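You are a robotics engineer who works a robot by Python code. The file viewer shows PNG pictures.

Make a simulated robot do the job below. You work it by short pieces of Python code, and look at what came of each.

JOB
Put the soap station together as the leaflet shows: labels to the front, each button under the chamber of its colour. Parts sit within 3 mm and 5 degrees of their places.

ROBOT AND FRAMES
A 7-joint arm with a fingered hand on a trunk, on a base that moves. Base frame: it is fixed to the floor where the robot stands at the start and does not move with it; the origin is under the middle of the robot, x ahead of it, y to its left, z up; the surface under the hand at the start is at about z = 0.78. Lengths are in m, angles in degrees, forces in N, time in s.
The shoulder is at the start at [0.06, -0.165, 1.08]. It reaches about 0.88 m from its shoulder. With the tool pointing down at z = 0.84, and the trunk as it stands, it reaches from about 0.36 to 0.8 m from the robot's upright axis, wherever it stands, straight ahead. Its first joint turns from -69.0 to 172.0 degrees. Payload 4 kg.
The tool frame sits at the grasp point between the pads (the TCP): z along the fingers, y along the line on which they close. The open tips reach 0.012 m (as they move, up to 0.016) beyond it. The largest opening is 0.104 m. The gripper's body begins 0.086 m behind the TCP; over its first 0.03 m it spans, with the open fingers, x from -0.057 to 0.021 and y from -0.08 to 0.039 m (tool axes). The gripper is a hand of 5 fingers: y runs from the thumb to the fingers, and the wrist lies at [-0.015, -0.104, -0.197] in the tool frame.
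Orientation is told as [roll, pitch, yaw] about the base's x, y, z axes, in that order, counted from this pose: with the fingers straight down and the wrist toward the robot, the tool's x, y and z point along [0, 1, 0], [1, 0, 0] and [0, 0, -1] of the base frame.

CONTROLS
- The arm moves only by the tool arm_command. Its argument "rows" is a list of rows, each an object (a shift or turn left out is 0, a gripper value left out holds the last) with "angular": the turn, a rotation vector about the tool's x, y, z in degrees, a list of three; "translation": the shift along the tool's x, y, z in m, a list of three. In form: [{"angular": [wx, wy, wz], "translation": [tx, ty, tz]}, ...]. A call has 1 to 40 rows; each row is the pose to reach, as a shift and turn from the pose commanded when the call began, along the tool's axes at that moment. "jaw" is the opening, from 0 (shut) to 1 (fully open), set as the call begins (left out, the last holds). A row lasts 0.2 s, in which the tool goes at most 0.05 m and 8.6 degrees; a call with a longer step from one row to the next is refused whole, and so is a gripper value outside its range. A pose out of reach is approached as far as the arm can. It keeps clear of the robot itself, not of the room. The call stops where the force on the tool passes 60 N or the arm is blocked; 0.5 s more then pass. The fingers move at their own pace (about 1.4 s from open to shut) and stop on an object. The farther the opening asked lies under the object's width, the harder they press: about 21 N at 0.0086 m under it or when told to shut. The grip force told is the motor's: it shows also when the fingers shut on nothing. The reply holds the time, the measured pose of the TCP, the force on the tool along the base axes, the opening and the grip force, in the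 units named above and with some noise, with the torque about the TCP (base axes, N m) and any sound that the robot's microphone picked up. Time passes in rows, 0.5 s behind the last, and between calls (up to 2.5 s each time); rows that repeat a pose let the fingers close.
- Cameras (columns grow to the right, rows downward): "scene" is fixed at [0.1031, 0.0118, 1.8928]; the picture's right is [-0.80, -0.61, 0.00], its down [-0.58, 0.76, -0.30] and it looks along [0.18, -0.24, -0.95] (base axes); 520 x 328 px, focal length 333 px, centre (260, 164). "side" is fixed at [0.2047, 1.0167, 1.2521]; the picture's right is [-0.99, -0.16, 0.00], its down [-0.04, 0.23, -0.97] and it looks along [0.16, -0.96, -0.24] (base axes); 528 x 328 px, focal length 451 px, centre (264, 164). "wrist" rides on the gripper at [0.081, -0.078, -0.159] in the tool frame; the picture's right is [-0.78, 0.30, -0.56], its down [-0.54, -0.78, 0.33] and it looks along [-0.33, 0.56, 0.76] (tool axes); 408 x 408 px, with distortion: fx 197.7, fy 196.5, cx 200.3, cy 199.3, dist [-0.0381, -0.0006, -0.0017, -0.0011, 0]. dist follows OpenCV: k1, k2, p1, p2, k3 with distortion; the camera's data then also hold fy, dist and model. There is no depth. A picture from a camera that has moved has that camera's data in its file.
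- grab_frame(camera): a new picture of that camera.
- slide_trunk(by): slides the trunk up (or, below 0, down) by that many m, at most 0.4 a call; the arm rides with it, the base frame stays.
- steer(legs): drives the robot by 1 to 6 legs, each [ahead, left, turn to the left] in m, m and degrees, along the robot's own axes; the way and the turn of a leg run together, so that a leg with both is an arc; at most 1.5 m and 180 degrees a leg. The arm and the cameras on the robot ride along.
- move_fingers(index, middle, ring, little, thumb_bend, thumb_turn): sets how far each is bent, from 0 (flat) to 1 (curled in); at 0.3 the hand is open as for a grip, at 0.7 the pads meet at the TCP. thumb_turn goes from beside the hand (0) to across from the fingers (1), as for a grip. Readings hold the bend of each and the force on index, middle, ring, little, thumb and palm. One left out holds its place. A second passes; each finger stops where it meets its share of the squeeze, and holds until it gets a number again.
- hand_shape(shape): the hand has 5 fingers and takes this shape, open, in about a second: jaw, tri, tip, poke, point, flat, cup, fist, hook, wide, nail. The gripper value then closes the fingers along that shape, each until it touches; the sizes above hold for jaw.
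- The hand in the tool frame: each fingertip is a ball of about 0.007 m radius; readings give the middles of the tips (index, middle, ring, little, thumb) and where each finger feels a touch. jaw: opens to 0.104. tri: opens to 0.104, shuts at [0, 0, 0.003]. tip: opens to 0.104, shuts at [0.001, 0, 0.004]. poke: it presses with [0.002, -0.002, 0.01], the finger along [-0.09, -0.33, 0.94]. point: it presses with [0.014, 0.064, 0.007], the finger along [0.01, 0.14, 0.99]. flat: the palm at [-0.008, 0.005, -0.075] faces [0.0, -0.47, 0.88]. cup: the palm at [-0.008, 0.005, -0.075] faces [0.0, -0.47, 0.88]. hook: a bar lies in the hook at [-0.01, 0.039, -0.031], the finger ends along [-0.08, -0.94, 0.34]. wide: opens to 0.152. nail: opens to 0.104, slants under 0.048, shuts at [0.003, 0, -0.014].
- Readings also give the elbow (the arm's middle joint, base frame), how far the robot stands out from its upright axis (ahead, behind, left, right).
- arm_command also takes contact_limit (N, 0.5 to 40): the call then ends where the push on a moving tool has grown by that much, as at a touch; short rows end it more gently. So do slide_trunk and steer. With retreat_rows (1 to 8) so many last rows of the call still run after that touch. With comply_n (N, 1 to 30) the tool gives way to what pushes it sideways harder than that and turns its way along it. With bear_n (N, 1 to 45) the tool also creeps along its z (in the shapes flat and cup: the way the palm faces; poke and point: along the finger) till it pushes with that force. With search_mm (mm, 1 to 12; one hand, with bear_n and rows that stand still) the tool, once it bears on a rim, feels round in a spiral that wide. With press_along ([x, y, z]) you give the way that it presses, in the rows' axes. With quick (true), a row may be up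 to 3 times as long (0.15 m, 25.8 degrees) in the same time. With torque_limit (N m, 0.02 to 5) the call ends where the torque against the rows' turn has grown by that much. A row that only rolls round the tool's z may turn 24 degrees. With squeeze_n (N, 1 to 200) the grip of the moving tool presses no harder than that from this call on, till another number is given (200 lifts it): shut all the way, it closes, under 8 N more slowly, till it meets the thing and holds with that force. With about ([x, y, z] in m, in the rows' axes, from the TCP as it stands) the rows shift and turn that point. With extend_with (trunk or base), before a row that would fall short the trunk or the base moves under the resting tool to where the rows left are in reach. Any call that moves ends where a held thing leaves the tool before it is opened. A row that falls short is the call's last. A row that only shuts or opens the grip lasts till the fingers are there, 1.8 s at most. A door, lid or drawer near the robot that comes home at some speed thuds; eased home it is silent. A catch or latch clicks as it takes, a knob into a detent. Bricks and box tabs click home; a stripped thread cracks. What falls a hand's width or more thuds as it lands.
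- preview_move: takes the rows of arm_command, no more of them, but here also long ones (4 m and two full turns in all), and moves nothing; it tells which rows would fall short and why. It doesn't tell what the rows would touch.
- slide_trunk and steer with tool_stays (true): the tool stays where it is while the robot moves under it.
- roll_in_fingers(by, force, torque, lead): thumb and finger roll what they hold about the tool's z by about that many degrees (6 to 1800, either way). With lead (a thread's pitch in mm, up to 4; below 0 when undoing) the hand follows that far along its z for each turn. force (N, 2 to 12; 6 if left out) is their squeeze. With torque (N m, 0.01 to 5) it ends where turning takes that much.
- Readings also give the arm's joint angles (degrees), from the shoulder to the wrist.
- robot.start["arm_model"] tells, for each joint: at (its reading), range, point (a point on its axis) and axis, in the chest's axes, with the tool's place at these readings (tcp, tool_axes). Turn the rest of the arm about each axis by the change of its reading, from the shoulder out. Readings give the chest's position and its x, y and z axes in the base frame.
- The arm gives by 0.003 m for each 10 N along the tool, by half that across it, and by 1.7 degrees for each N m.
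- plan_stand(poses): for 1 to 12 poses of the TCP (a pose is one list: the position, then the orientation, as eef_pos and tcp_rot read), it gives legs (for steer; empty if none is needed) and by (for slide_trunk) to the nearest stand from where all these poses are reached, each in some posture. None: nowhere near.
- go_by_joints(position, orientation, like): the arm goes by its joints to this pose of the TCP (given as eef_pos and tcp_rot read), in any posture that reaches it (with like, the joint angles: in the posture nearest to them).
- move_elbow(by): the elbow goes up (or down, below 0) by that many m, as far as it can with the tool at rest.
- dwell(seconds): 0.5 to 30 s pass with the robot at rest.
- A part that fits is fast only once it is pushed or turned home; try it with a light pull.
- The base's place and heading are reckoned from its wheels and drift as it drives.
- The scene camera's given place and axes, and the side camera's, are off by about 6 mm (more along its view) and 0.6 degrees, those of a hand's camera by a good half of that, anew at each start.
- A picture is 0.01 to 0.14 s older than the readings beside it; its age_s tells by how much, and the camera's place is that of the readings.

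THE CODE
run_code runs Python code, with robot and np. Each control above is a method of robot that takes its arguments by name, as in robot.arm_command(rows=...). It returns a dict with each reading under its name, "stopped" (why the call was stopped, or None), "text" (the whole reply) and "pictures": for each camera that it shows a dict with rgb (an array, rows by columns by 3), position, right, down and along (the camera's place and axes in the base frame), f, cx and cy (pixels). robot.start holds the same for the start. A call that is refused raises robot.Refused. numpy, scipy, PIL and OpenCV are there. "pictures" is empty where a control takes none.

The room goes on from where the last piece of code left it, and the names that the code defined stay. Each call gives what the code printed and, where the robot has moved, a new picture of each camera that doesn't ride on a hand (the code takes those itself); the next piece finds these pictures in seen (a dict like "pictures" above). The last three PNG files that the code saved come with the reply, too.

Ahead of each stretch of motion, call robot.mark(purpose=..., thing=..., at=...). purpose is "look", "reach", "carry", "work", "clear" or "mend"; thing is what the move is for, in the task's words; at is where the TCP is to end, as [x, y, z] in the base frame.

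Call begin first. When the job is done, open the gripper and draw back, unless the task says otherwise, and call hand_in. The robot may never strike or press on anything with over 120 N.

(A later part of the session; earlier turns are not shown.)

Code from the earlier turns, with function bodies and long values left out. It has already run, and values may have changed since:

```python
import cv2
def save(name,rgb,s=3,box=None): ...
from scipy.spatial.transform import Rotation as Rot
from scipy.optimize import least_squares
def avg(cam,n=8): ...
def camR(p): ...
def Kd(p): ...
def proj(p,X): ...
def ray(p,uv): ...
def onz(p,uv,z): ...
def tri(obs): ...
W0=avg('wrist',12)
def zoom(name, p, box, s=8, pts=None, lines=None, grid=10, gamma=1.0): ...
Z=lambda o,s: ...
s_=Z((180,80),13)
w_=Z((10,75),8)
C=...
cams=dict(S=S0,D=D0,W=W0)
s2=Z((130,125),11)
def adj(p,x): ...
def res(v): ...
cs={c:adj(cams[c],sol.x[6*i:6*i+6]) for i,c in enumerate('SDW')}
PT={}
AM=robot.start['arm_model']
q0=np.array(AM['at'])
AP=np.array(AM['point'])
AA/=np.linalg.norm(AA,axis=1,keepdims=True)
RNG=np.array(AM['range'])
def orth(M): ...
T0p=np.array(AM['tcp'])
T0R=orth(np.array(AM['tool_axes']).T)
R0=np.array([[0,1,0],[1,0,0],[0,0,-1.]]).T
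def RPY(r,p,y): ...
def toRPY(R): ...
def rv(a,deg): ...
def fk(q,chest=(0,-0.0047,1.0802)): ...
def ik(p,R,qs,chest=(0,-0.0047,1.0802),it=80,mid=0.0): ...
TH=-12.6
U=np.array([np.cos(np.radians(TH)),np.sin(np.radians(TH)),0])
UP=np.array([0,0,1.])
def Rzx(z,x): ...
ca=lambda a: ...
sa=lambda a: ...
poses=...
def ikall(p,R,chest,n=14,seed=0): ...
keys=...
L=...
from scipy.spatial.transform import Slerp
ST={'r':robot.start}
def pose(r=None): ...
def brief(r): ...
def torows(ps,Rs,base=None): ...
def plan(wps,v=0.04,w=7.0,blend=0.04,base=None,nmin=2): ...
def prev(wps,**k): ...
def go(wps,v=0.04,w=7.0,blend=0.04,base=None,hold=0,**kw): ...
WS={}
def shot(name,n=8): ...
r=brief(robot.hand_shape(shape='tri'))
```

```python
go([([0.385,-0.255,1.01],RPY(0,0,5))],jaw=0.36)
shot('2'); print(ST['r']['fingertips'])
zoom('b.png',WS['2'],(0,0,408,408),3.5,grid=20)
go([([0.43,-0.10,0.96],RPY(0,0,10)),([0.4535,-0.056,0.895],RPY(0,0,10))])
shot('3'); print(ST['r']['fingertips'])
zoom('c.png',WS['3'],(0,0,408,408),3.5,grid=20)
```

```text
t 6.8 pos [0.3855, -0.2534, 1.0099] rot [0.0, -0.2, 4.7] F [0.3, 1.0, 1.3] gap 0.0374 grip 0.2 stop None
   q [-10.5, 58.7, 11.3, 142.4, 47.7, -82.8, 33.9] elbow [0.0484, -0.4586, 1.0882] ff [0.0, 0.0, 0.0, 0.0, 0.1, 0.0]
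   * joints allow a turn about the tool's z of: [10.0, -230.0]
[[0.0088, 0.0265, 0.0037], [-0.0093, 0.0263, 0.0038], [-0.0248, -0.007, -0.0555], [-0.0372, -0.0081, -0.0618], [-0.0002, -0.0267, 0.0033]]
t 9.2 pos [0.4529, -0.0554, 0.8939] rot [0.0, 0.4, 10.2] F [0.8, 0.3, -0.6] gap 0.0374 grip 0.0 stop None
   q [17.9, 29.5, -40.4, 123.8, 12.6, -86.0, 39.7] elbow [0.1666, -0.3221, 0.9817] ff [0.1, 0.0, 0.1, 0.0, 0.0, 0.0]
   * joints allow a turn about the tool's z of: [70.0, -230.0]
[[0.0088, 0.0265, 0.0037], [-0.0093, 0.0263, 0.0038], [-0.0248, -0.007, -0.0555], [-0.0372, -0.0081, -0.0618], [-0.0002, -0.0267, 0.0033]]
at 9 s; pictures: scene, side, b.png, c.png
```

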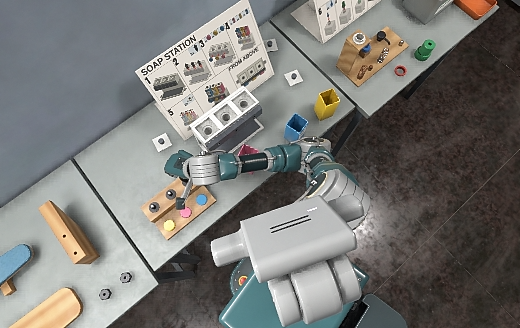

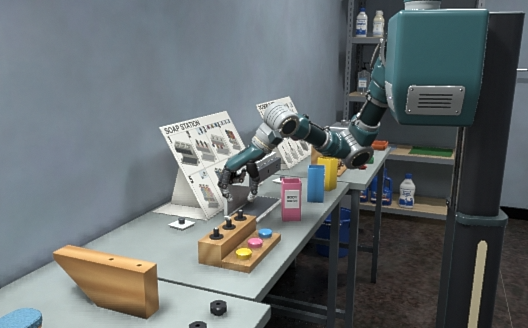

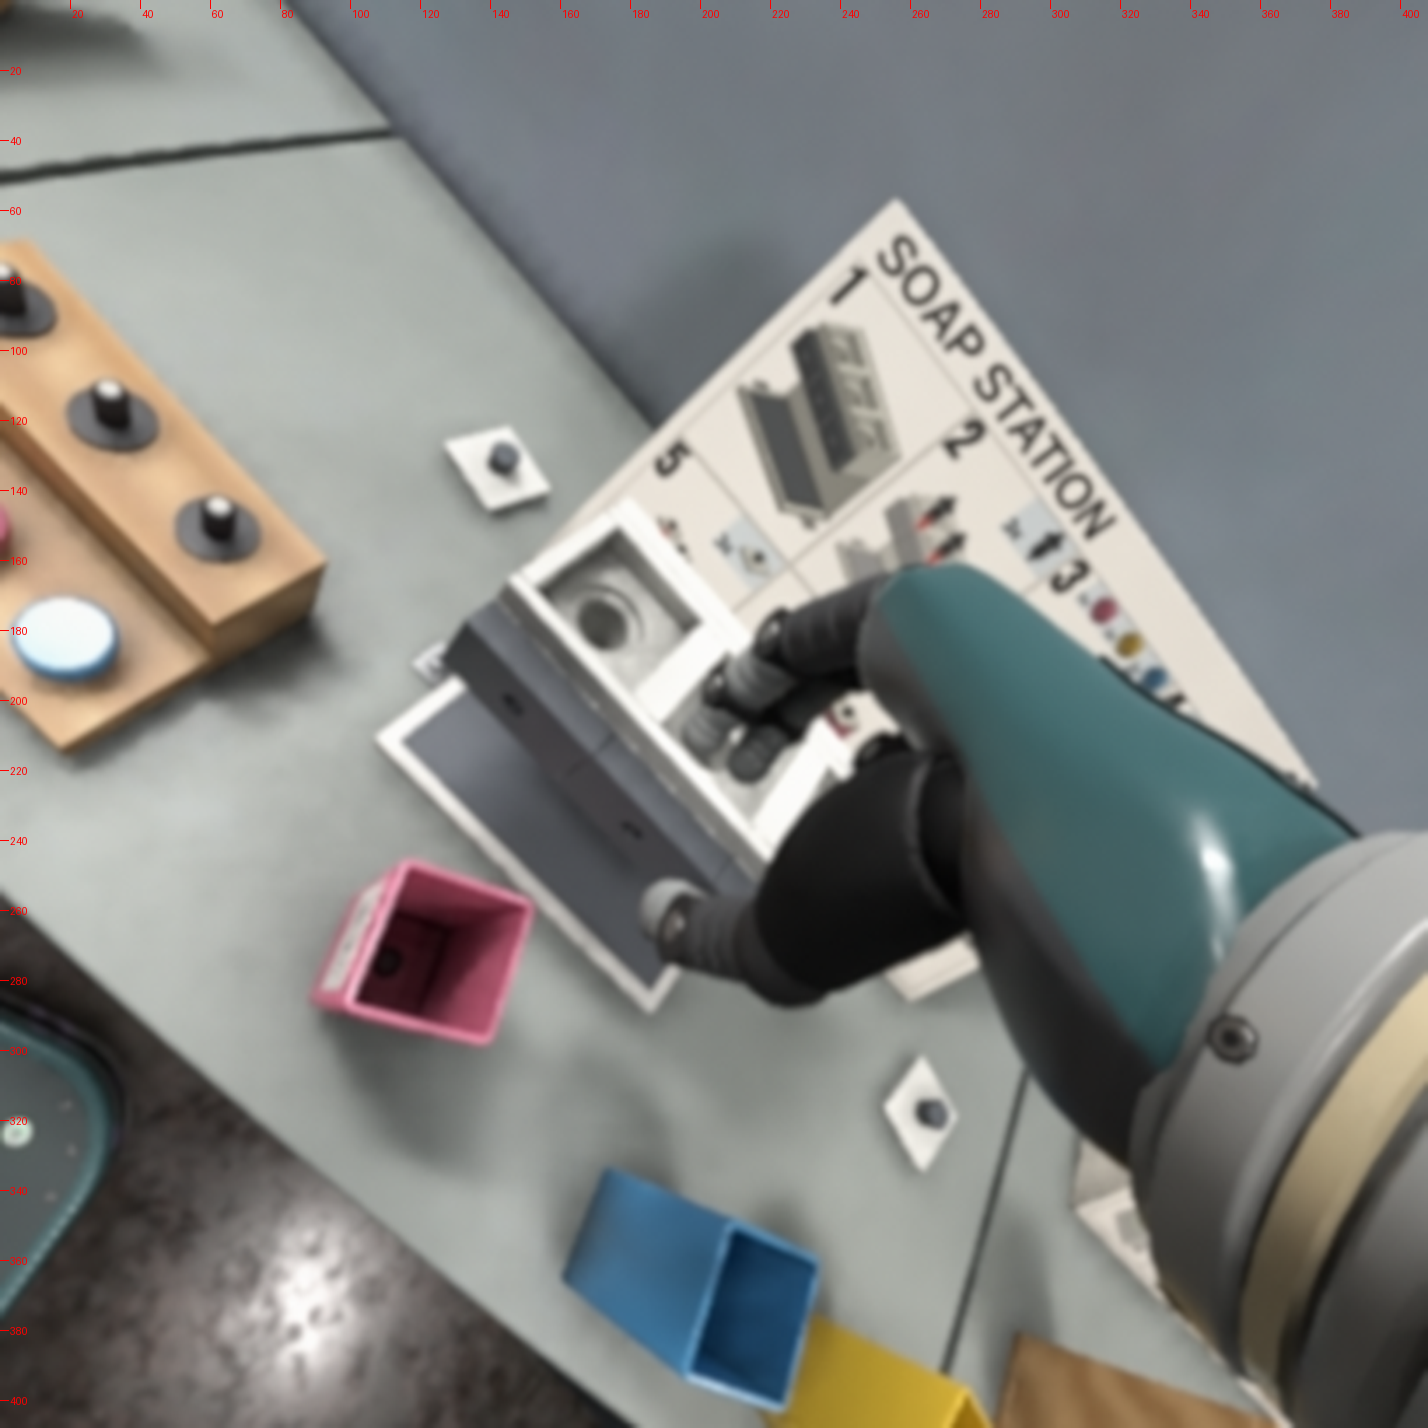

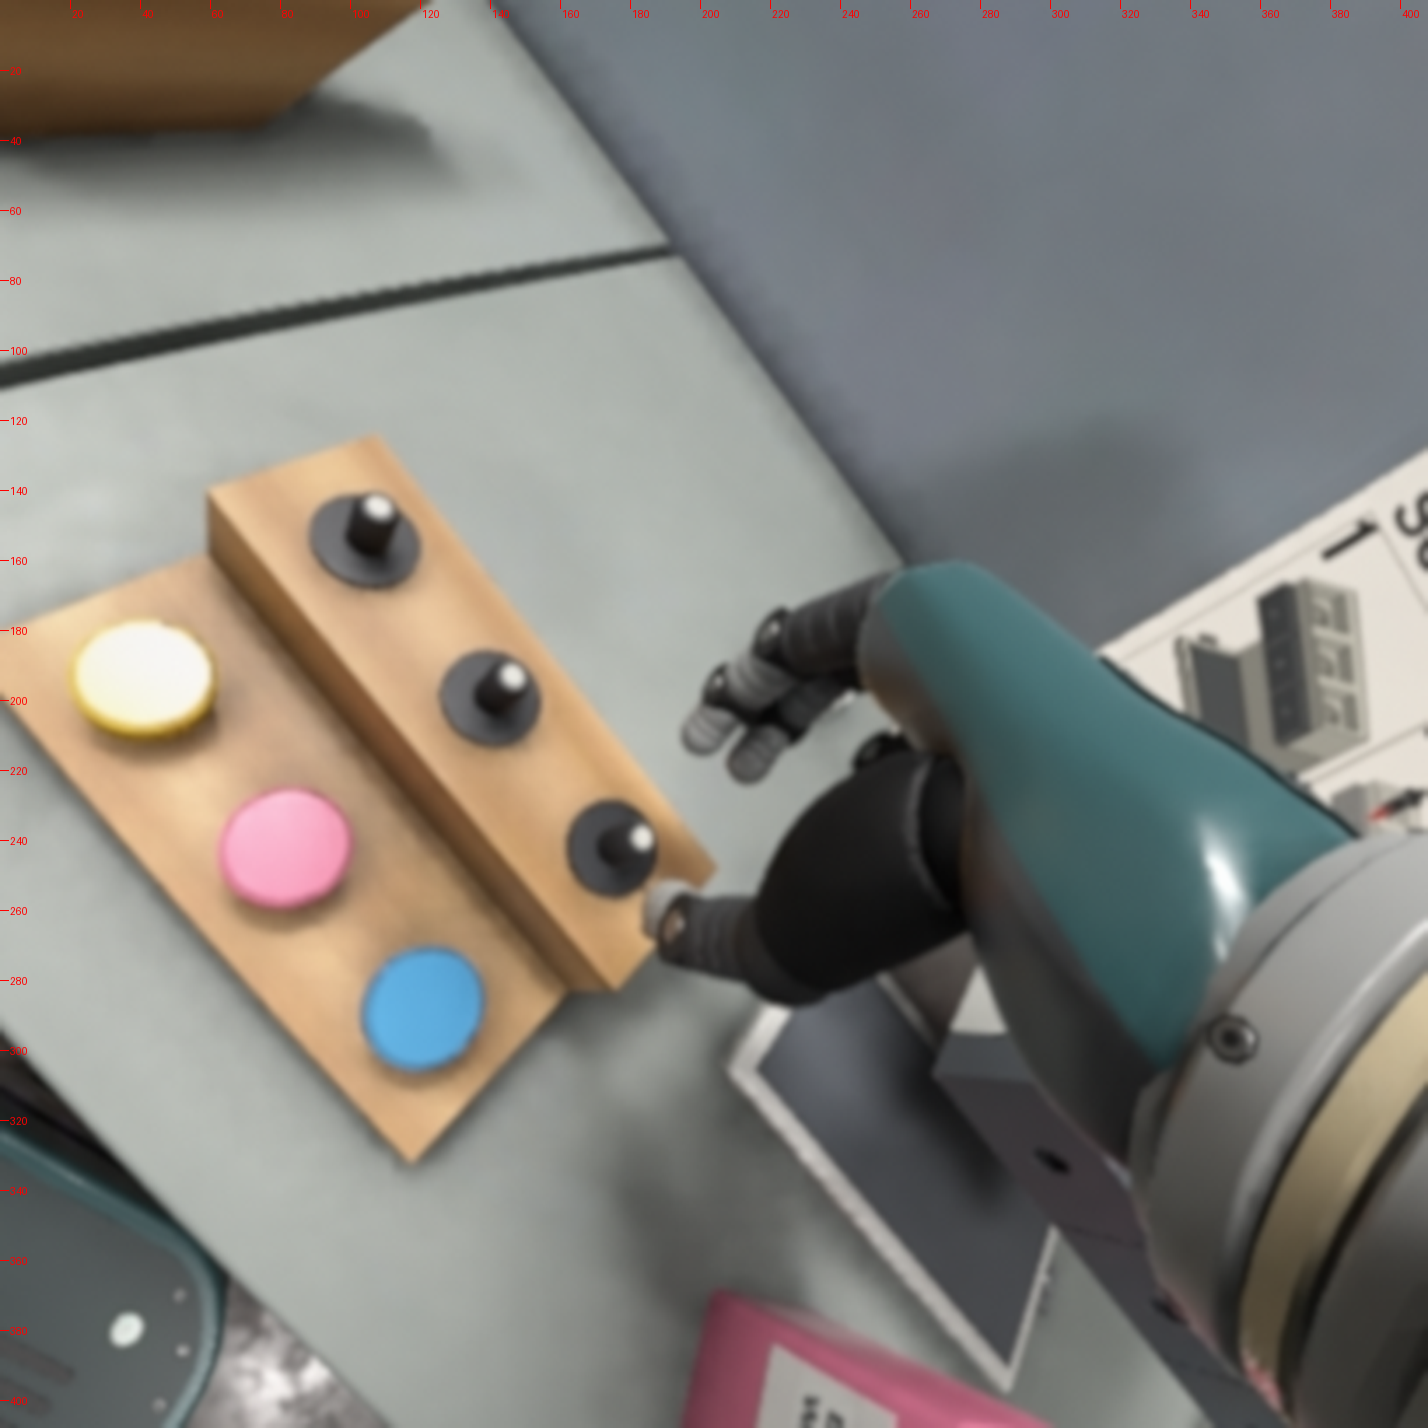

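```python
zoom('a.png',WS['2'],(0,95,200,245),7)
zoom('b.png',WS['3'],(10,110,230,340),6)
zoom('c.png',WS['2'],(80,190,290,408),6.5)
```

```text
at 9 s; pictures: a.png, b.png, c.png
```

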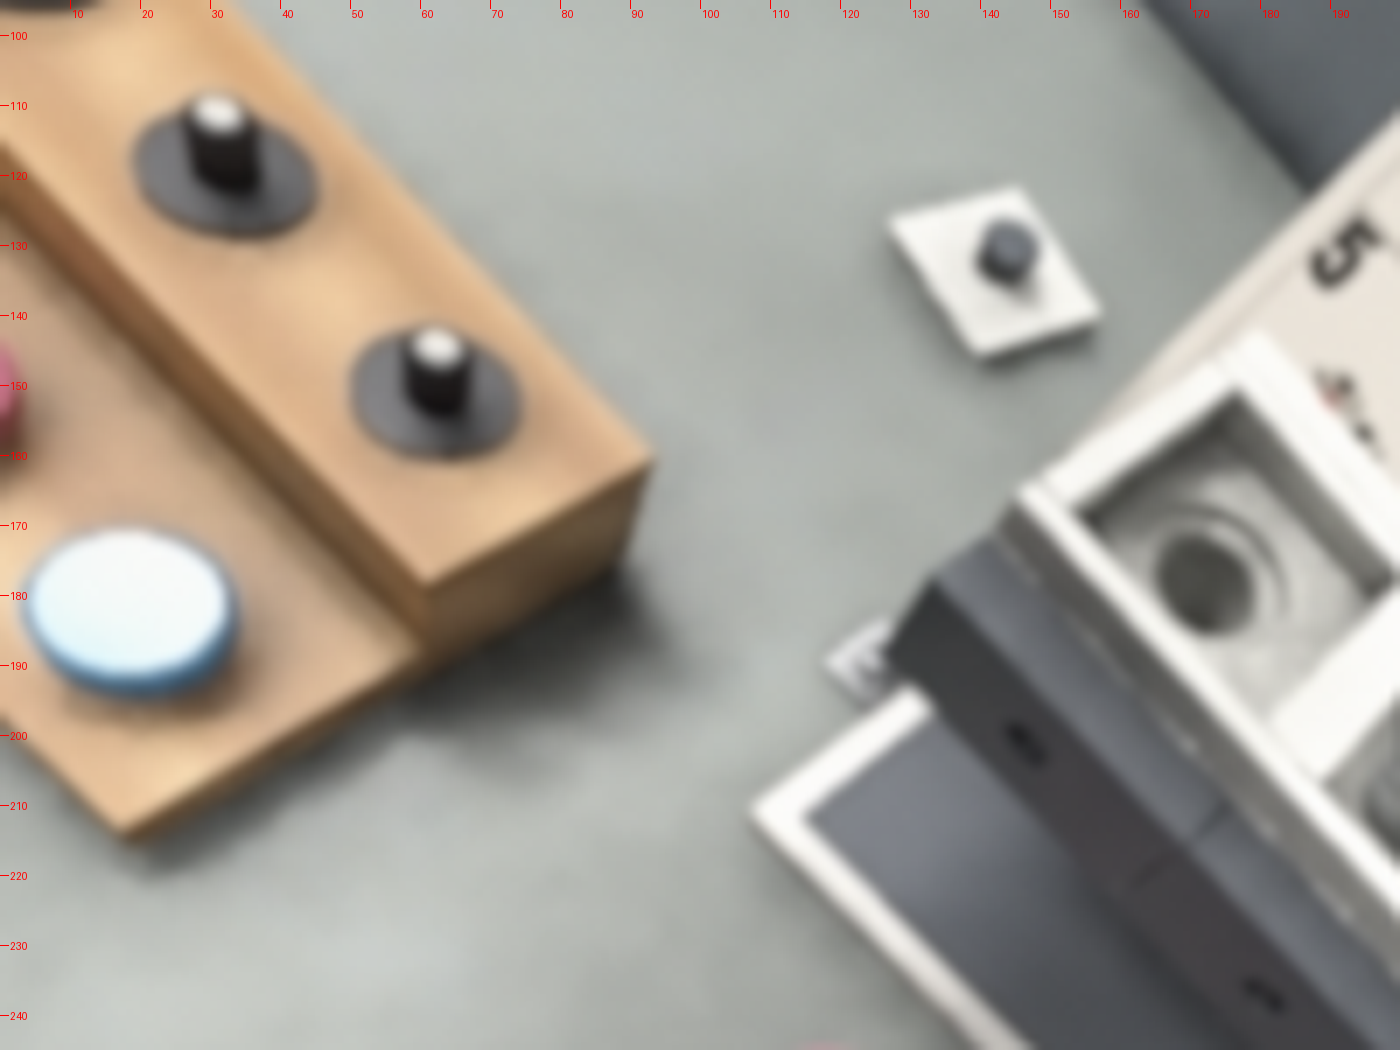

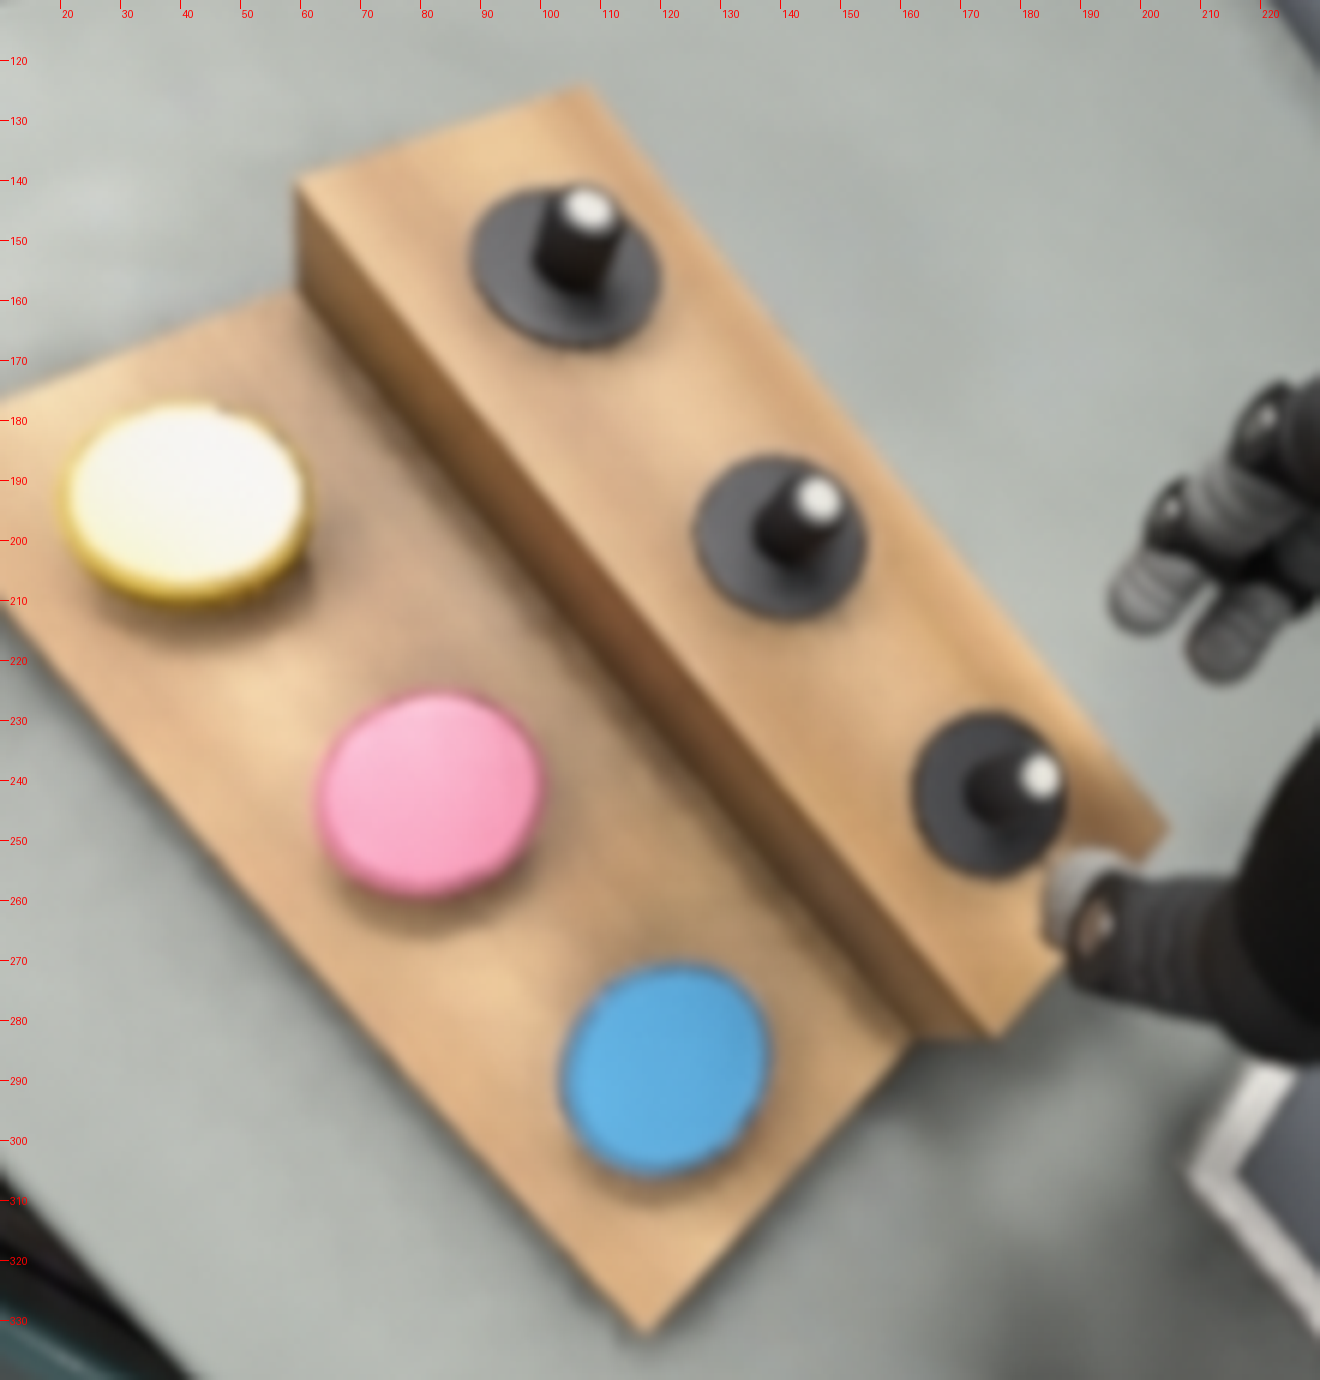

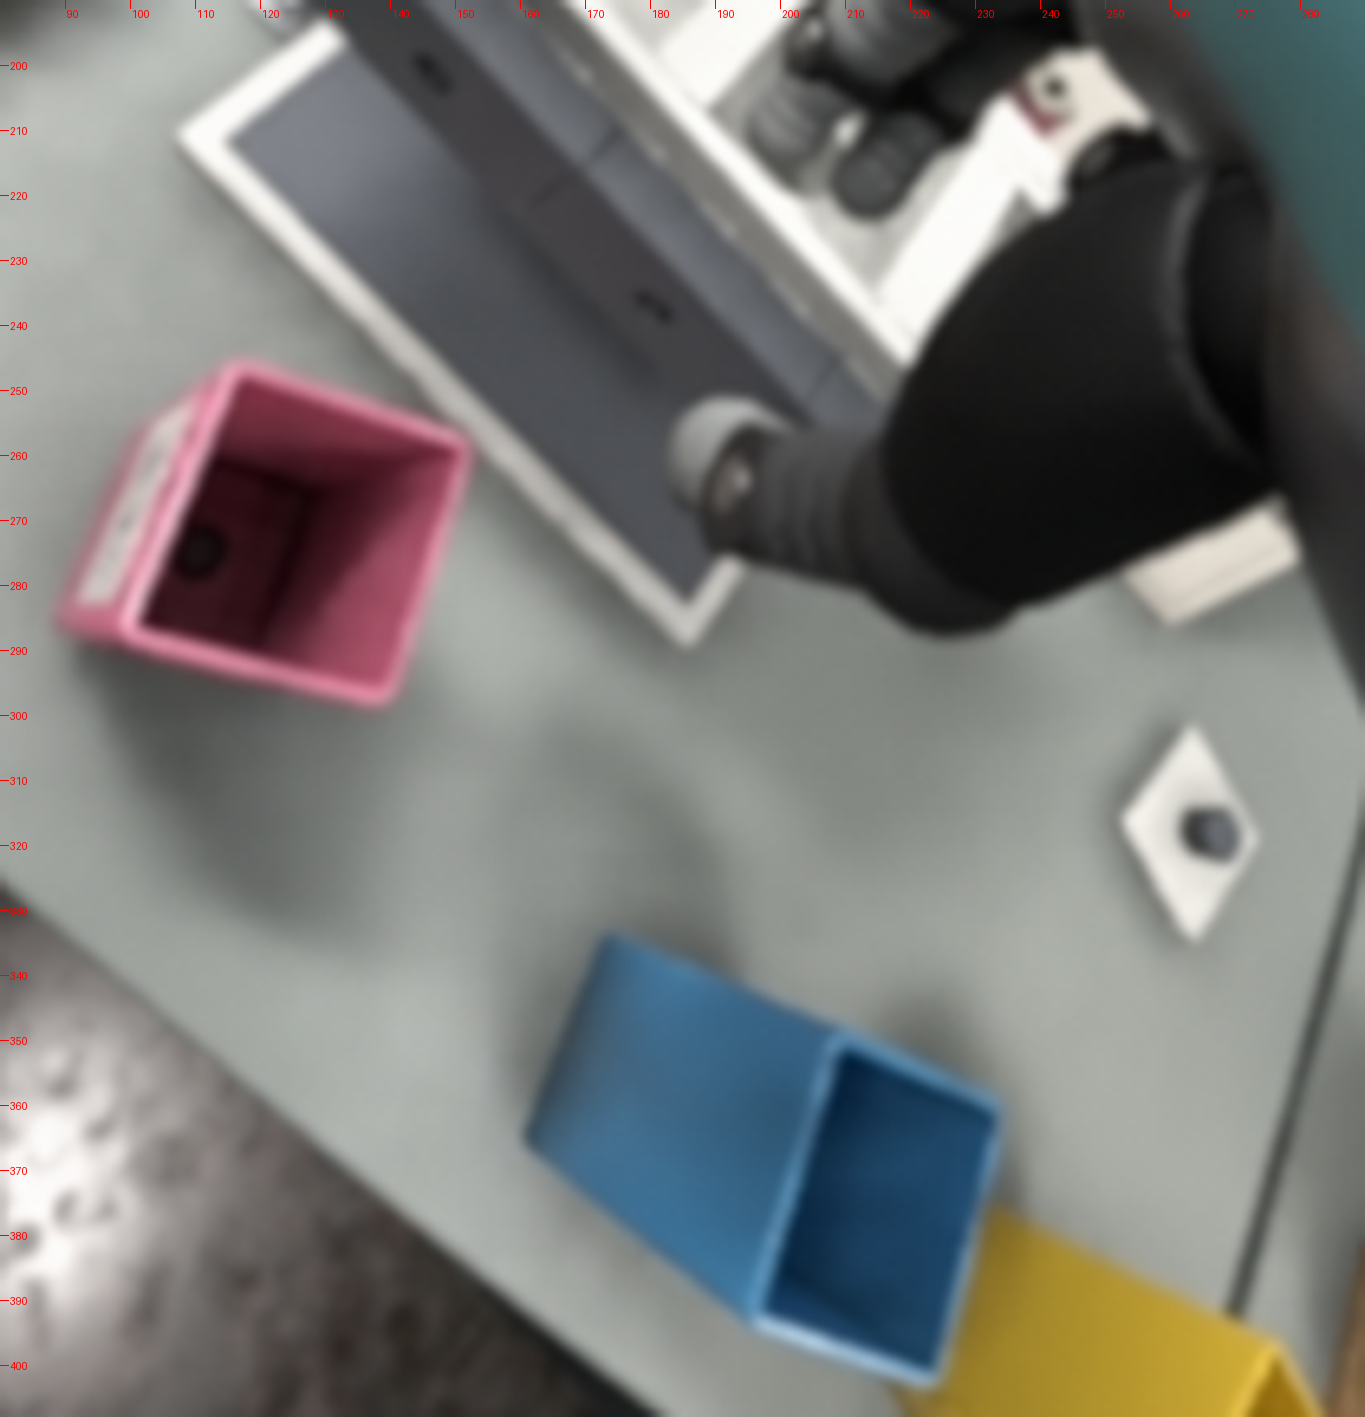

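```python
a2=Z((0,95),7); b3=Z((10,110),6); c2=Z((80,190),6.5); f_=Z((0,0),3.5)
for k in C:
    if 'W' in C[k]: C[k]['0']=C[k].pop('W')
def add(view,**kw):
    for k,uv in kw.items(): C.setdefault(k,{})[view]=uv
add('2',v2t=a2(219,112),v1t=a2(437,347),v2f=a2(225,172),v1f=a2(436,390),bB=a2(129,601),wd1=a2(656,458),wd2=a2(427,587),wd5=a2(128,838),
 lidA1=a2(1019,186),lidA2=a2(884,221),lidA3=a2(980,358),lidA4=a2(1105,316),lidAk=a2(1011,245),BL=a2(1256,326),FL=a2(1012,492),wL=a2(1205,583),hL=a2(1026,745),hM=a2(1265,994),
 pFL=a2(748,809),pFR=c2(688,650),pk1=c2(232,357),pk2=c2(118,638),pk3=c2(392,711),pk4=c2(478,442),bl1=c2(835,1025),bl2=c2(748,1327),bl3=c2(938,1390),bl4=c2(1005,1100),
 lidB1=c2(1193,719),lidB2=c2(1119,820),lidB3=c2(1193,946),lidB4=c2(1263,838),lidBk=c2(1220,838),lfBR=c2(1168,629),lfTL=f_(897,197),
 mFL=a2(803,818),mFR=c2(688,607),iL1=a2(1236,388),iL2=a2(1070,517))
add('3',v3t=b3(589,209),v2t=b3(818,498),v1t=b3(1041,777),v3f=b3(566,267),v2f=b3(781,537),v1f=b3(990,794),bY=b3(187,495),bP=b3(431,791),bB=b3(667,1066),
 wd1=b3(1173,828),wd2=b3(997,1040),wd3=b3(586,81),wd4=b3(295,178),wd5=b3(646,1340),pFL=b3(1185,1176),mFL=b3(1237,1173),hL=f_(1051,1160),pFR=f_(1007,1394),pk1=f_(718,1288))
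add('S',v2t=s2(431,748),lidA4=s2(392,82),mFL=s_(478,1055),mFR=s_(1045,610),iL1=s_(375,482),iL2=s_(335,782))
add('0',mFL=w_(324,647),mFR=w_(878,1130),iL1=w_(607,139),iL2=w_(405,220))
del C['ye3']
TIPOBS=[([0.0088,0.0265,0.0037],b3(1143,600)),([-0.0093,0.0263,0.0038],b3(1221,650)),([-0.0002,-0.0267,0.0033],c2(718,447))]
cp=[];cr=[]
for k,p in WS.items():
    pt,Rt=p['tcp']; cp.append(Rt.T@(p['position']-pt)); cr.append(camR(p)@Rt)
print(np.array(cp)); CP=np.mean(cp,0); CR=orth(np.mean(cr,0)); print(CR)
def adjw(p,h,x=np.zeros(6)):
    R=camR(p); q=dict(p); q['position']=p['position']+R.T@h[:3]+x[:3]
    R=Rot.from_rotvec(h[3:6]).as_matrix()@R@Rot.from_rotvec(x[3:6]).as_matrix().T
    q['right'],q['down'],q['along']=R; return q
def toolcam(h):
    q=dict(W0); q['position']=CP; q['right'],q['down'],q['along']=CR; return adjw(q,h)
def BA(show=True):
    global HE,cs,PT
    wv=sorted({c for o in C.values() for c in o}-{'S','D'}); views=['S','D']+wv
    names=[k for k in C if len(C[k])>1]
    def mk(v):
        h=v[:6]; o={}
        for i,c in enumerate(views):
            x=v[6+6*i:12+6*i]; o[c]=adj(cams[c],x) if c in 'SD' else adjw(WS[c],h,x)
        return o
    n0=6+6*len(views); c0=mk(np.zeros(n0))
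    X0=np.array([tri([(c0[c],uv) for c,uv in C[k].items()])[0] for k in names])
    IDX={c:[i for i,k in enumerate(names) if c in C[k]] for c in views}
    UV={c:np.array([C[names[i]][c] for i in IDX[c]]) for c in views}
    def res(v):
        cc=mk(v); X=v[n0:].reshape(-1,3); r=[]
        for c in views: r.append(((proj(cc[c],X[IDX[c]])-UV[c])/0.35).ravel())
        r.append(((proj(toolcam(v[:6]),[a for a,_ in TIPOBS])-np.array([b for _,b in TIPOBS]))/0.5).ravel())
        r+= [v[:3]/.003,v[3:6]/.005]
        for i,c in enumerate(views):
            a,b=(.006,.008) if c in 'SD' else (.0004,.0012)
            r+=[v[6+6*i:9+6*i]/a,v[9+6*i:12+6*i]/b]
        return np.concatenate(r)
    sol=least_squares(res,np.r_[np.zeros(n0),X0.ravel()],loss='soft_l1',x_scale=0.001,max_nfev=60)
    HE=sol.x[:6]; cs=mk(sol.x)
    print('HE',HE); 
    for i,c in enumerate(views): print(c,sol.x[6+6*i:12+6*i])
    print('tips',proj(toolcam(HE),[a for a,_ in TIPOBS])-np.array([b for _,b in TIPOBS]))
    for i,k in enumerate(names):
        PT[k]=sol.x[n0:].reshape(-1,3)[i]
        if show: print(k,PT[k],{c:np.round(proj(cs[c],PT[k])[0]-uv,1).tolist() for c,uv in C[k].items()})
BA()
```

```text
[[ 0.0825 -0.079  -0.1583]
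 [ 0.0818 -0.079  -0.1578]
 [ 0.0827 -0.0791 -0.1588]
 [ 0.0828 -0.0793 -0.1587]]
[[-0.776   0.2952 -0.5574]
 [-0.5342 -0.7775  0.332 ]
 [-0.3353  0.5553  0.761 ]]
HE [-0.0006  0.0002 -0.005  -0.0009  0.0064 -0.0021]
S [ 0.0002  0.0059 -0.0021 -0.0026  0.0009  0.0011]
D [-0.0007  0.0028 -0.0006 -0.0025  0.001   0.0072]
0 [ 0.0002  0.     -0.      0.0001  0.      0.0011]
2 [-0.0003 -0.0001  0.     -0.0001  0.0003 -0.    ]
3 [ 0.0001  0.      0.      0.0002 -0.0004 -0.0016]
tips [[-0.199  -0.4409]
 [-0.5057 -0.1954]
 [ 0.6971  0.8883]]
BL [ 0.5283 -0.184   0.9499] {'S': [0.1, -0.2], 'D': [-0.3, 0.0], '0': [-0.3, -0.1], '2': [0.1, 0.1]}
BR [ 0.4809 -0.3924  0.95  ] {'S': [-0.2, -0.2], 'D': [0.5, 0.2], '0': [-0.0, -0.1]}
FR [ 0.4059 -0.3783  0.9493] {'S': [-0.0, 0.1], 'D': [0.3, 0.1], '0': [0.1, -0.1]}
FL [ 0.4522 -0.1671  0.9488] {'S': [0.2, -0.6], 'D': [-0.3, 0.4], '0': [-0.3, -0.5], '2': [0.1, 0.3]}
hL [ 0.4288 -0.1988  0.9153] {'S': [-0.0, 0.4], 'D': [0.0, -0.2], '0': [0.2, 0.0], '2': [0.0, -0.2], '3': [-0.1, 0.1]}
hM [ 0.4135 -0.2688  0.9148] {'S': [0.4, -0.3], 'D': [-0.1, -0.1], '0': [0.1, 0.0], '2': [-0.3, -0.1]}
hR [ 0.3975 -0.3378  0.9158] {'S': [-0.8, 1.0], 'D': [-0.1, -0.3], '0': [0.1, 0.3]}
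pFL [ 0.4272 -0.1613  0.7949] {'S': [0.3, -0.1], '0': [-0.4, -0.1], '2': [0.1, 0.6], '3': [0.1, -0.4]}
pFR [ 0.3801 -0.3736  0.7952] {'S': [-0.1, -0.1], '0': [0.1, -0.3], '2': [0.2, -0.1], '3': [-0.4, 0.3]}
wL [ 0.4782 -0.2091  0.9293] {'S': [-0.2, 0.1], '0': [0.0, -0.2], '2': [0.0, 0.3]}
wM [ 0.4626 -0.2797  0.9297] {'S': [0.0, 0.0], '0': [0.0, -0.0]}
wR [ 0.4468 -0.3502  0.9292] {'S': [0.0, 0.1], '0': [0.0, -0.0]}
pk1 [ 0.3671 -0.1895  0.8269] {'S': [-2.6, 8.2], 'D': [-2.0, 25.4], '0': [0.3, 11.5], '2': [-13.0, -0.4], '3': [13.8, 0.3]}
pk2 [ 0.3083 -0.2121  0.8987] {'S': [-0.2, -0.2], 'D': [-0.0, -0.0], '0': [-0.5, 0.6], '2': [0.2, -0.2]}
pk3 [ 0.3186 -0.264   0.8987] {'S': [-0.0, 0.1], 'D': [-0.3, -0.2], '0': [0.0, 0.1], '2': [-0.1, -0.0]}
pk4 [ 0.3708 -0.2527  0.8992] {'S': [-0.2, -0.1], 'D': [-0.3, -0.1], '0': [0.1, -0.0], '2': [-0.3, 0.3]}
bl1 [ 0.3038 -0.387   0.8996] {'S': [-0.0, 0.0], 'D': [0.2, 0.3], '0': [0.1, -0.5], '2': [0.0, 0.2]}
bl2 [ 0.2509 -0.3875  0.9015] {'S': [0.1, 0.3], 'D': [-0.2, 0.2], '0': [-0.2, 0.0], '2': [0.3, -0.0]}
bl3 [ 0.2509 -0.4411  0.899 ] {'S': [0.4, -0.4], 'D': [0.8, -0.1], '0': [0.0, -0.3], '2': [-0.1, -0.0]}
bl4 [ 0.3047 -0.4416  0.8972] {'S': [-0.4, -0.1], 'D': [0.3, -0.0], '0': [0.3, -0.2], '2': [-0.2, 0.2]}
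ye1 [ 0.2359 -0.522   0.8991] {'S': [0.2, -0.1], '0': [-0.1, -0.1]}
ye2 [ 0.2104 -0.5666  0.8994] {'S': [-0.0, 0.6], 'D': [-0.2, -0.0], '0': [0.2, 0.1]}
yeb1 [ 0.2371 -0.5218  0.7846] {'S': [-0.3, -0.2], 'D': [0.1, 0.0], '0': [-0.0, 0.1]}
lidB1 [ 0.4519 -0.5912  0.7951] {'S': [0.1, -0.1], 'D': [-0.3, -0.2], '0': [-0.1, 0.1], '2': [-0.1, 0.0]}
lidB2 [ 0.4041 -0.5671  0.7917] {'S': [-0.4, -0.3], '0': [-0.0, 0.0], '2': [-0.1, 0.2]}
lidB3 [ 0.3783 -0.6152  0.7932] {'S': [0.1, 0.1], '0': [0.1, -0.1], '2': [-0.1, 0.0]}
lidB4 [ 0.4258 -0.6389  0.7974] {'S': [0.1, 0.1], '0': [0.1, 0.0], '2': [0.0, -0.1]}
lidBk [ 0.4136 -0.6019  0.8088] {'S': [0.0, 0.2], '0': [0.0, 0.1], '2': [0.1, -0.2]}
lidCk [ 0.5754 -0.6659  0.8005] {'S': [-0.0, 0.0], '0': [0.0, 0.0]}
lidC2 [ 0.5377 -0.6713  0.7853] {'S': [-0.2, 0.2], '0': [0.2, 0.1]}
lidC3 [ 0.5752 -0.7016  0.7936] {'S': [0.2, -0.1], '0': [-0.2, -0.1]}
lidA1 [ 0.668  -0.0956  0.7934] {'S': [0.1, -0.1], 'D': [-0.1, -0.0], '2': [-0.1, -0.0]}
lidA2 [ 0.6175 -0.0748  0.7918] {'S': [-0.1, -0.1], 'D': [0.0, -0.0], '2': [-0.1, 0.1]}
lidA3 [ 0.5973 -0.1259  0.7932] {'S': [-0.0, 0.2], 'D': [0.1, 0.1], '2': [0.2, -0.1]}
lidAk [ 0.6321 -0.1102  0.8074] {'S': [0.1, 0.0], 'D': [0.2, 0.2], '2': [0.2, -0.2]}
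lfTL [ 0.7206 -0.1948  1.0498] {'S': [-0.2, -0.3], 'D': [0.2, -0.1], '0': [-0.1, 0.8], '2': [-0.1, -0.4]}
lfTR [ 0.627  -0.6058  1.0524] {'D': [-0.1, -0.3], '0': [-0.1, 0.1]}
lfBR [ 0.4806 -0.5734  0.7907] {'S': [0.4, -0.3], '0': [-0.5, 0.0], '2': [0.0, -0.1]}
lfBL [ 0.5747 -0.1637  0.7855] {'S': [-0.1, -0.1], 'D': [0.1, 0.0]}
wd1 [ 0.4719 -0.0933  0.8412] {'S': [0.1, 0.2], 'D': [-0.6, 0.1], '0': [0.1, -0.0], '2': [-0.1, -0.2], '3': [0.1, 0.4]}
wd2 [ 0.4141 -0.0807  0.8406] {'S': [0.5, -0.4], 'D': [0.2, 0.1], '2': [0.1, -0.5], '3': [-0.1, 0.0]}
wd3 [0.5158 0.1019 0.8399] {'S': [0.2, -0.5], 'D': [-0.5, -0.2], '3': [-0.2, 0.1]}
wd4 [0.4581 0.1144 0.8394] {'S': [-0.0, 0.0], 'D': [-0.2, -0.1], '3': [-0.0, 0.1]}
wd5 [ 0.3457 -0.0669  0.8001] {'S': [0.2, -0.0], 'D': [0.2, -0.1], '2': [-0.2, 0.1], '3': [0.1, -0.2]}
wd6 [0.3885 0.129  0.801 ] {'S': [-0.1, -0.1], 'D': [0.1, 0.0]}
v1t [ 0.4504 -0.0529  0.8638] {'S': [-0.0, 0.0], 'D': [-0.2, -0.0], '2': [0.1, -0.2], '3': [-0.1, 0.2]}
v3t [0.4794 0.0742 0.8624] {'S': [0.4, -0.0], 'D': [0.0, 0.1], '3': [0.0, -0.1]}
v1f [ 0.4508 -0.0525  0.8435] {'S': [0.1, 0.1], 'D': [-0.0, -0.2], '2': [-0.0, 0.4], '3': [0.0, -0.2]}
v2f [0.4646 0.0108 0.843 ] {'S': [-0.0, 0.2], 'D': [0.1, -0.0], '2': [0.0, 0.1], '3': [0.1, -0.1]}
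v3f [0.4789 0.0742 0.8424] {'S': [0.1, 0.1], 'D': [0.1, 0.1], '3': [0.1, -0.1]}
bB [ 0.3825 -0.0372  0.8164] {'S': [-0.0, 0.1], 'D': [0.1, -0.2], '2': [-0.1, 0.4], '3': [0.1, -0.3]}
bP [0.3965 0.0257 0.8158] {'S': [0.0, 0.1], 'D': [0.2, 0.0], '3': [0.0, -0.1]}
bY [0.4108 0.0893 0.8164] {'S': [-0.2, 0.2], 'D': [0.2, -0.0], '3': [0.1, -0.0]}
v2t [0.4654 0.0109 0.8625] {'2': [0.0, -0.0], '3': [-0.0, 0.0], 'S': [0.0, 0.0]}
lidA4 [ 0.6485 -0.1461  0.7913] {'2': [-0.0, -0.0], 'S': [0.0, -0.0]}
mFL [ 0.4333 -0.1728  0.7977] {'2': [0.0, -0.0], '3': [-0.2, 0.2], 'S': [-0.0, -0.1], '0': [0.2, -0.3]}
mFR [ 0.3904 -0.3663  0.7974] {'2': [0.0, -0.1], 'S': [0.2, 0.1], '0': [0.0, -0.0]}
iL1 [ 0.5077 -0.1891  0.9511] {'2': [0.2, 0.7], 'S': [-13.5, 10.6], '0': [-0.0, -0.2]}
iL2 [ 0.4563 -0.1777  0.9494] {'2': [0.1, -0.3], 'S': [0.1, -0.0], '0': [-0.2, 0.3]}
at 9 s; pictures: none, as the robot has not moved
```

```python
del C['pk1']['3']; C['iL1']['S']=s_(192,620)
BA(False)
for k in ['v1t','v1f','v2t','v2f','v3t','v3f','wL','wM','wR','hL','hM','hR','iL1','iL2']: print(k,PT[k])
R=RPY(0,0,10); g=(PT['v1t']+PT['v1f'])/2; g[2]=0.859; g=g-0.0017*R[:,1]
robot.mark(purpose='reach',thing='first valve',at=g.tolist())
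go([(g,R)],v=0.015)
shot('4')
zoom('b.png',WS['4'],(130,160,290,320),8)
```

```text
HE [-0.0005  0.0003 -0.0052 -0.0016  0.0072 -0.0026]
S [ 0.      0.0044 -0.0021 -0.0012  0.0007  0.0014]
D [-0.0008  0.0024 -0.0003 -0.0024  0.0008  0.0071]
0 [ 0.0002  0.0001 -0.      0.0002  0.0001  0.001 ]
2 [-0.0004 -0.0001  0.0001 -0.0004  0.0004  0.0001]
3 [ 0.0001  0.     -0.      0.0004 -0.0005 -0.0017]
tips [[-0.1919 -0.4286]
 [-0.4964 -0.1898]
 [ 0.7113  0.8576]]
v1t [ 0.4502 -0.0527  0.8642]
v1f [ 0.4506 -0.0523  0.844 ]
v2t [0.4651 0.011  0.8631]
v2f [0.4643 0.011  0.8436]
v3t [0.4792 0.0742 0.8629]
v3f [0.4787 0.0743 0.8429]
wL [ 0.4778 -0.2089  0.93  ]
wM [ 0.4622 -0.2795  0.9304]
wR [ 0.4465 -0.3498  0.9298]
hL [ 0.4287 -0.1985  0.9154]
hM [ 0.4132 -0.2685  0.9153]
hR [ 0.3972 -0.3375  0.9163]
iL1 [ 0.5092 -0.1883  0.9501]
iL2 [ 0.456  -0.1776  0.9501]
t 10.5 pos [0.4485, -0.0525, 0.8591] rot [-0.2, -0.2, 10.1] F [-0.5, -0.2, 0.5] gap 0.0374 grip 0.0 stop None
   q [14.4, 29.5, -42.1, 120.7, 8.6, -80.1, 40.4] elbow [0.1487, -0.3213, 0.9741] ff [0.0, 0.0, 0.0, 0.1, 0.0, 0.0]
   * joints allow a turn about the tool's z of: [80.0, -240.0]
at 11 s; pictures: scene, side, b.png
```

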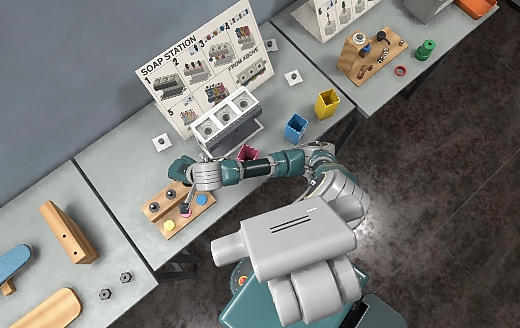

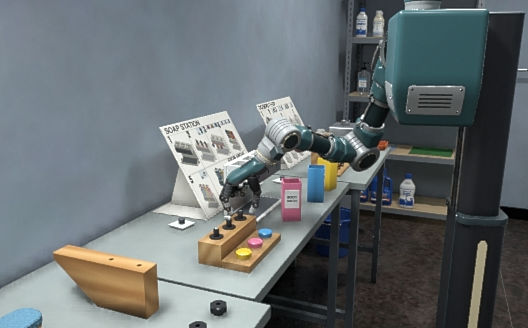

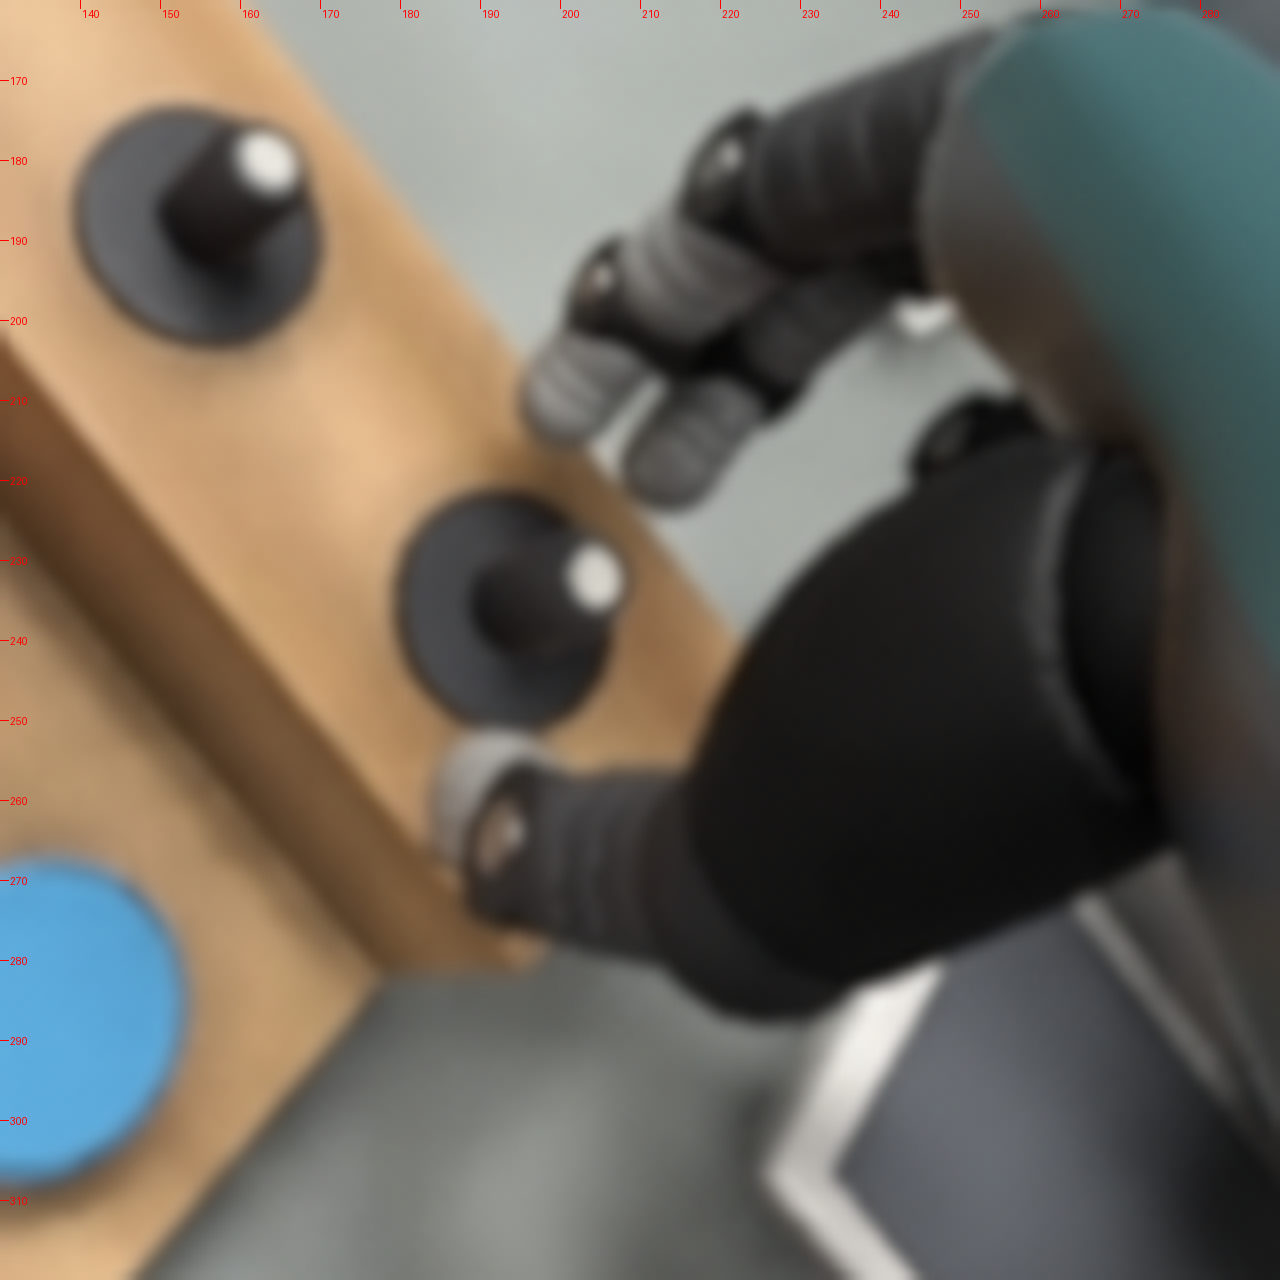

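```python
def wc(name): return adjw(WS[name],HE)
print(proj(wc('4'),[PT['v1t'],PT['v1f'],PT['v2t']]))
z4=Z((130,160),8); add('4',v1t=z4(594,577),v2t=z4(267,161),v1f=z4(506,610),v2f=z4(198,227),mFL=z4(833,1172),pFL=z4(762,1178))
Z0={'translation':[0,0,0],'angular':[0,0,0]}
r=brief(robot.arm_command(rows=[Z0],jaw=0.0,squeeze_n=15)); print(r['fingertips'],r['bend'])
shot('5')
zoom('b.png',WS['5'],(150,180,260,290),10,gamma=0.7)
```

```text
[[204.6133 232.7008]
 [193.6233 236.0552]
 [163.4519 180.1352]]
t 12.6 pos [0.4486, -0.0525, 0.8592] rot [-0.2, -0.2, 10.1] F [0.1, 0.4, 0.4] gap 0.0053 grip 10.6 stop None
   q [14.4, 29.5, -42.1, 120.7, 8.5, -80.1, 40.4] elbow [0.1487, -0.3213, 0.9741] ff [4.4, 6.4, 0.0, 0.0, 8.6, 0.0]
   * mean force: [0.5, 0.1, 0.2]
   * touch: [[0.0039, 0.0046, 0.0041], [-0.0069, 0.0069, 0.0043], -, -, [-0.0006, -0.0051, 0.003]]
   * joints allow a turn about the tool's z of: [80.0, -240.0]
[[0.008, 0.0072, 0.0033], [-0.0109, 0.0114, 0.0038], [-0.0249, -0.0068, -0.06], [-0.0365, -0.0082, -0.0663], [0.0001, -0.0101, 0.0039]] [0.7, 0.67, 0.98, 1.0, 0.67, 1.0]
at 13 s; pictures: scene, side, b.png
```

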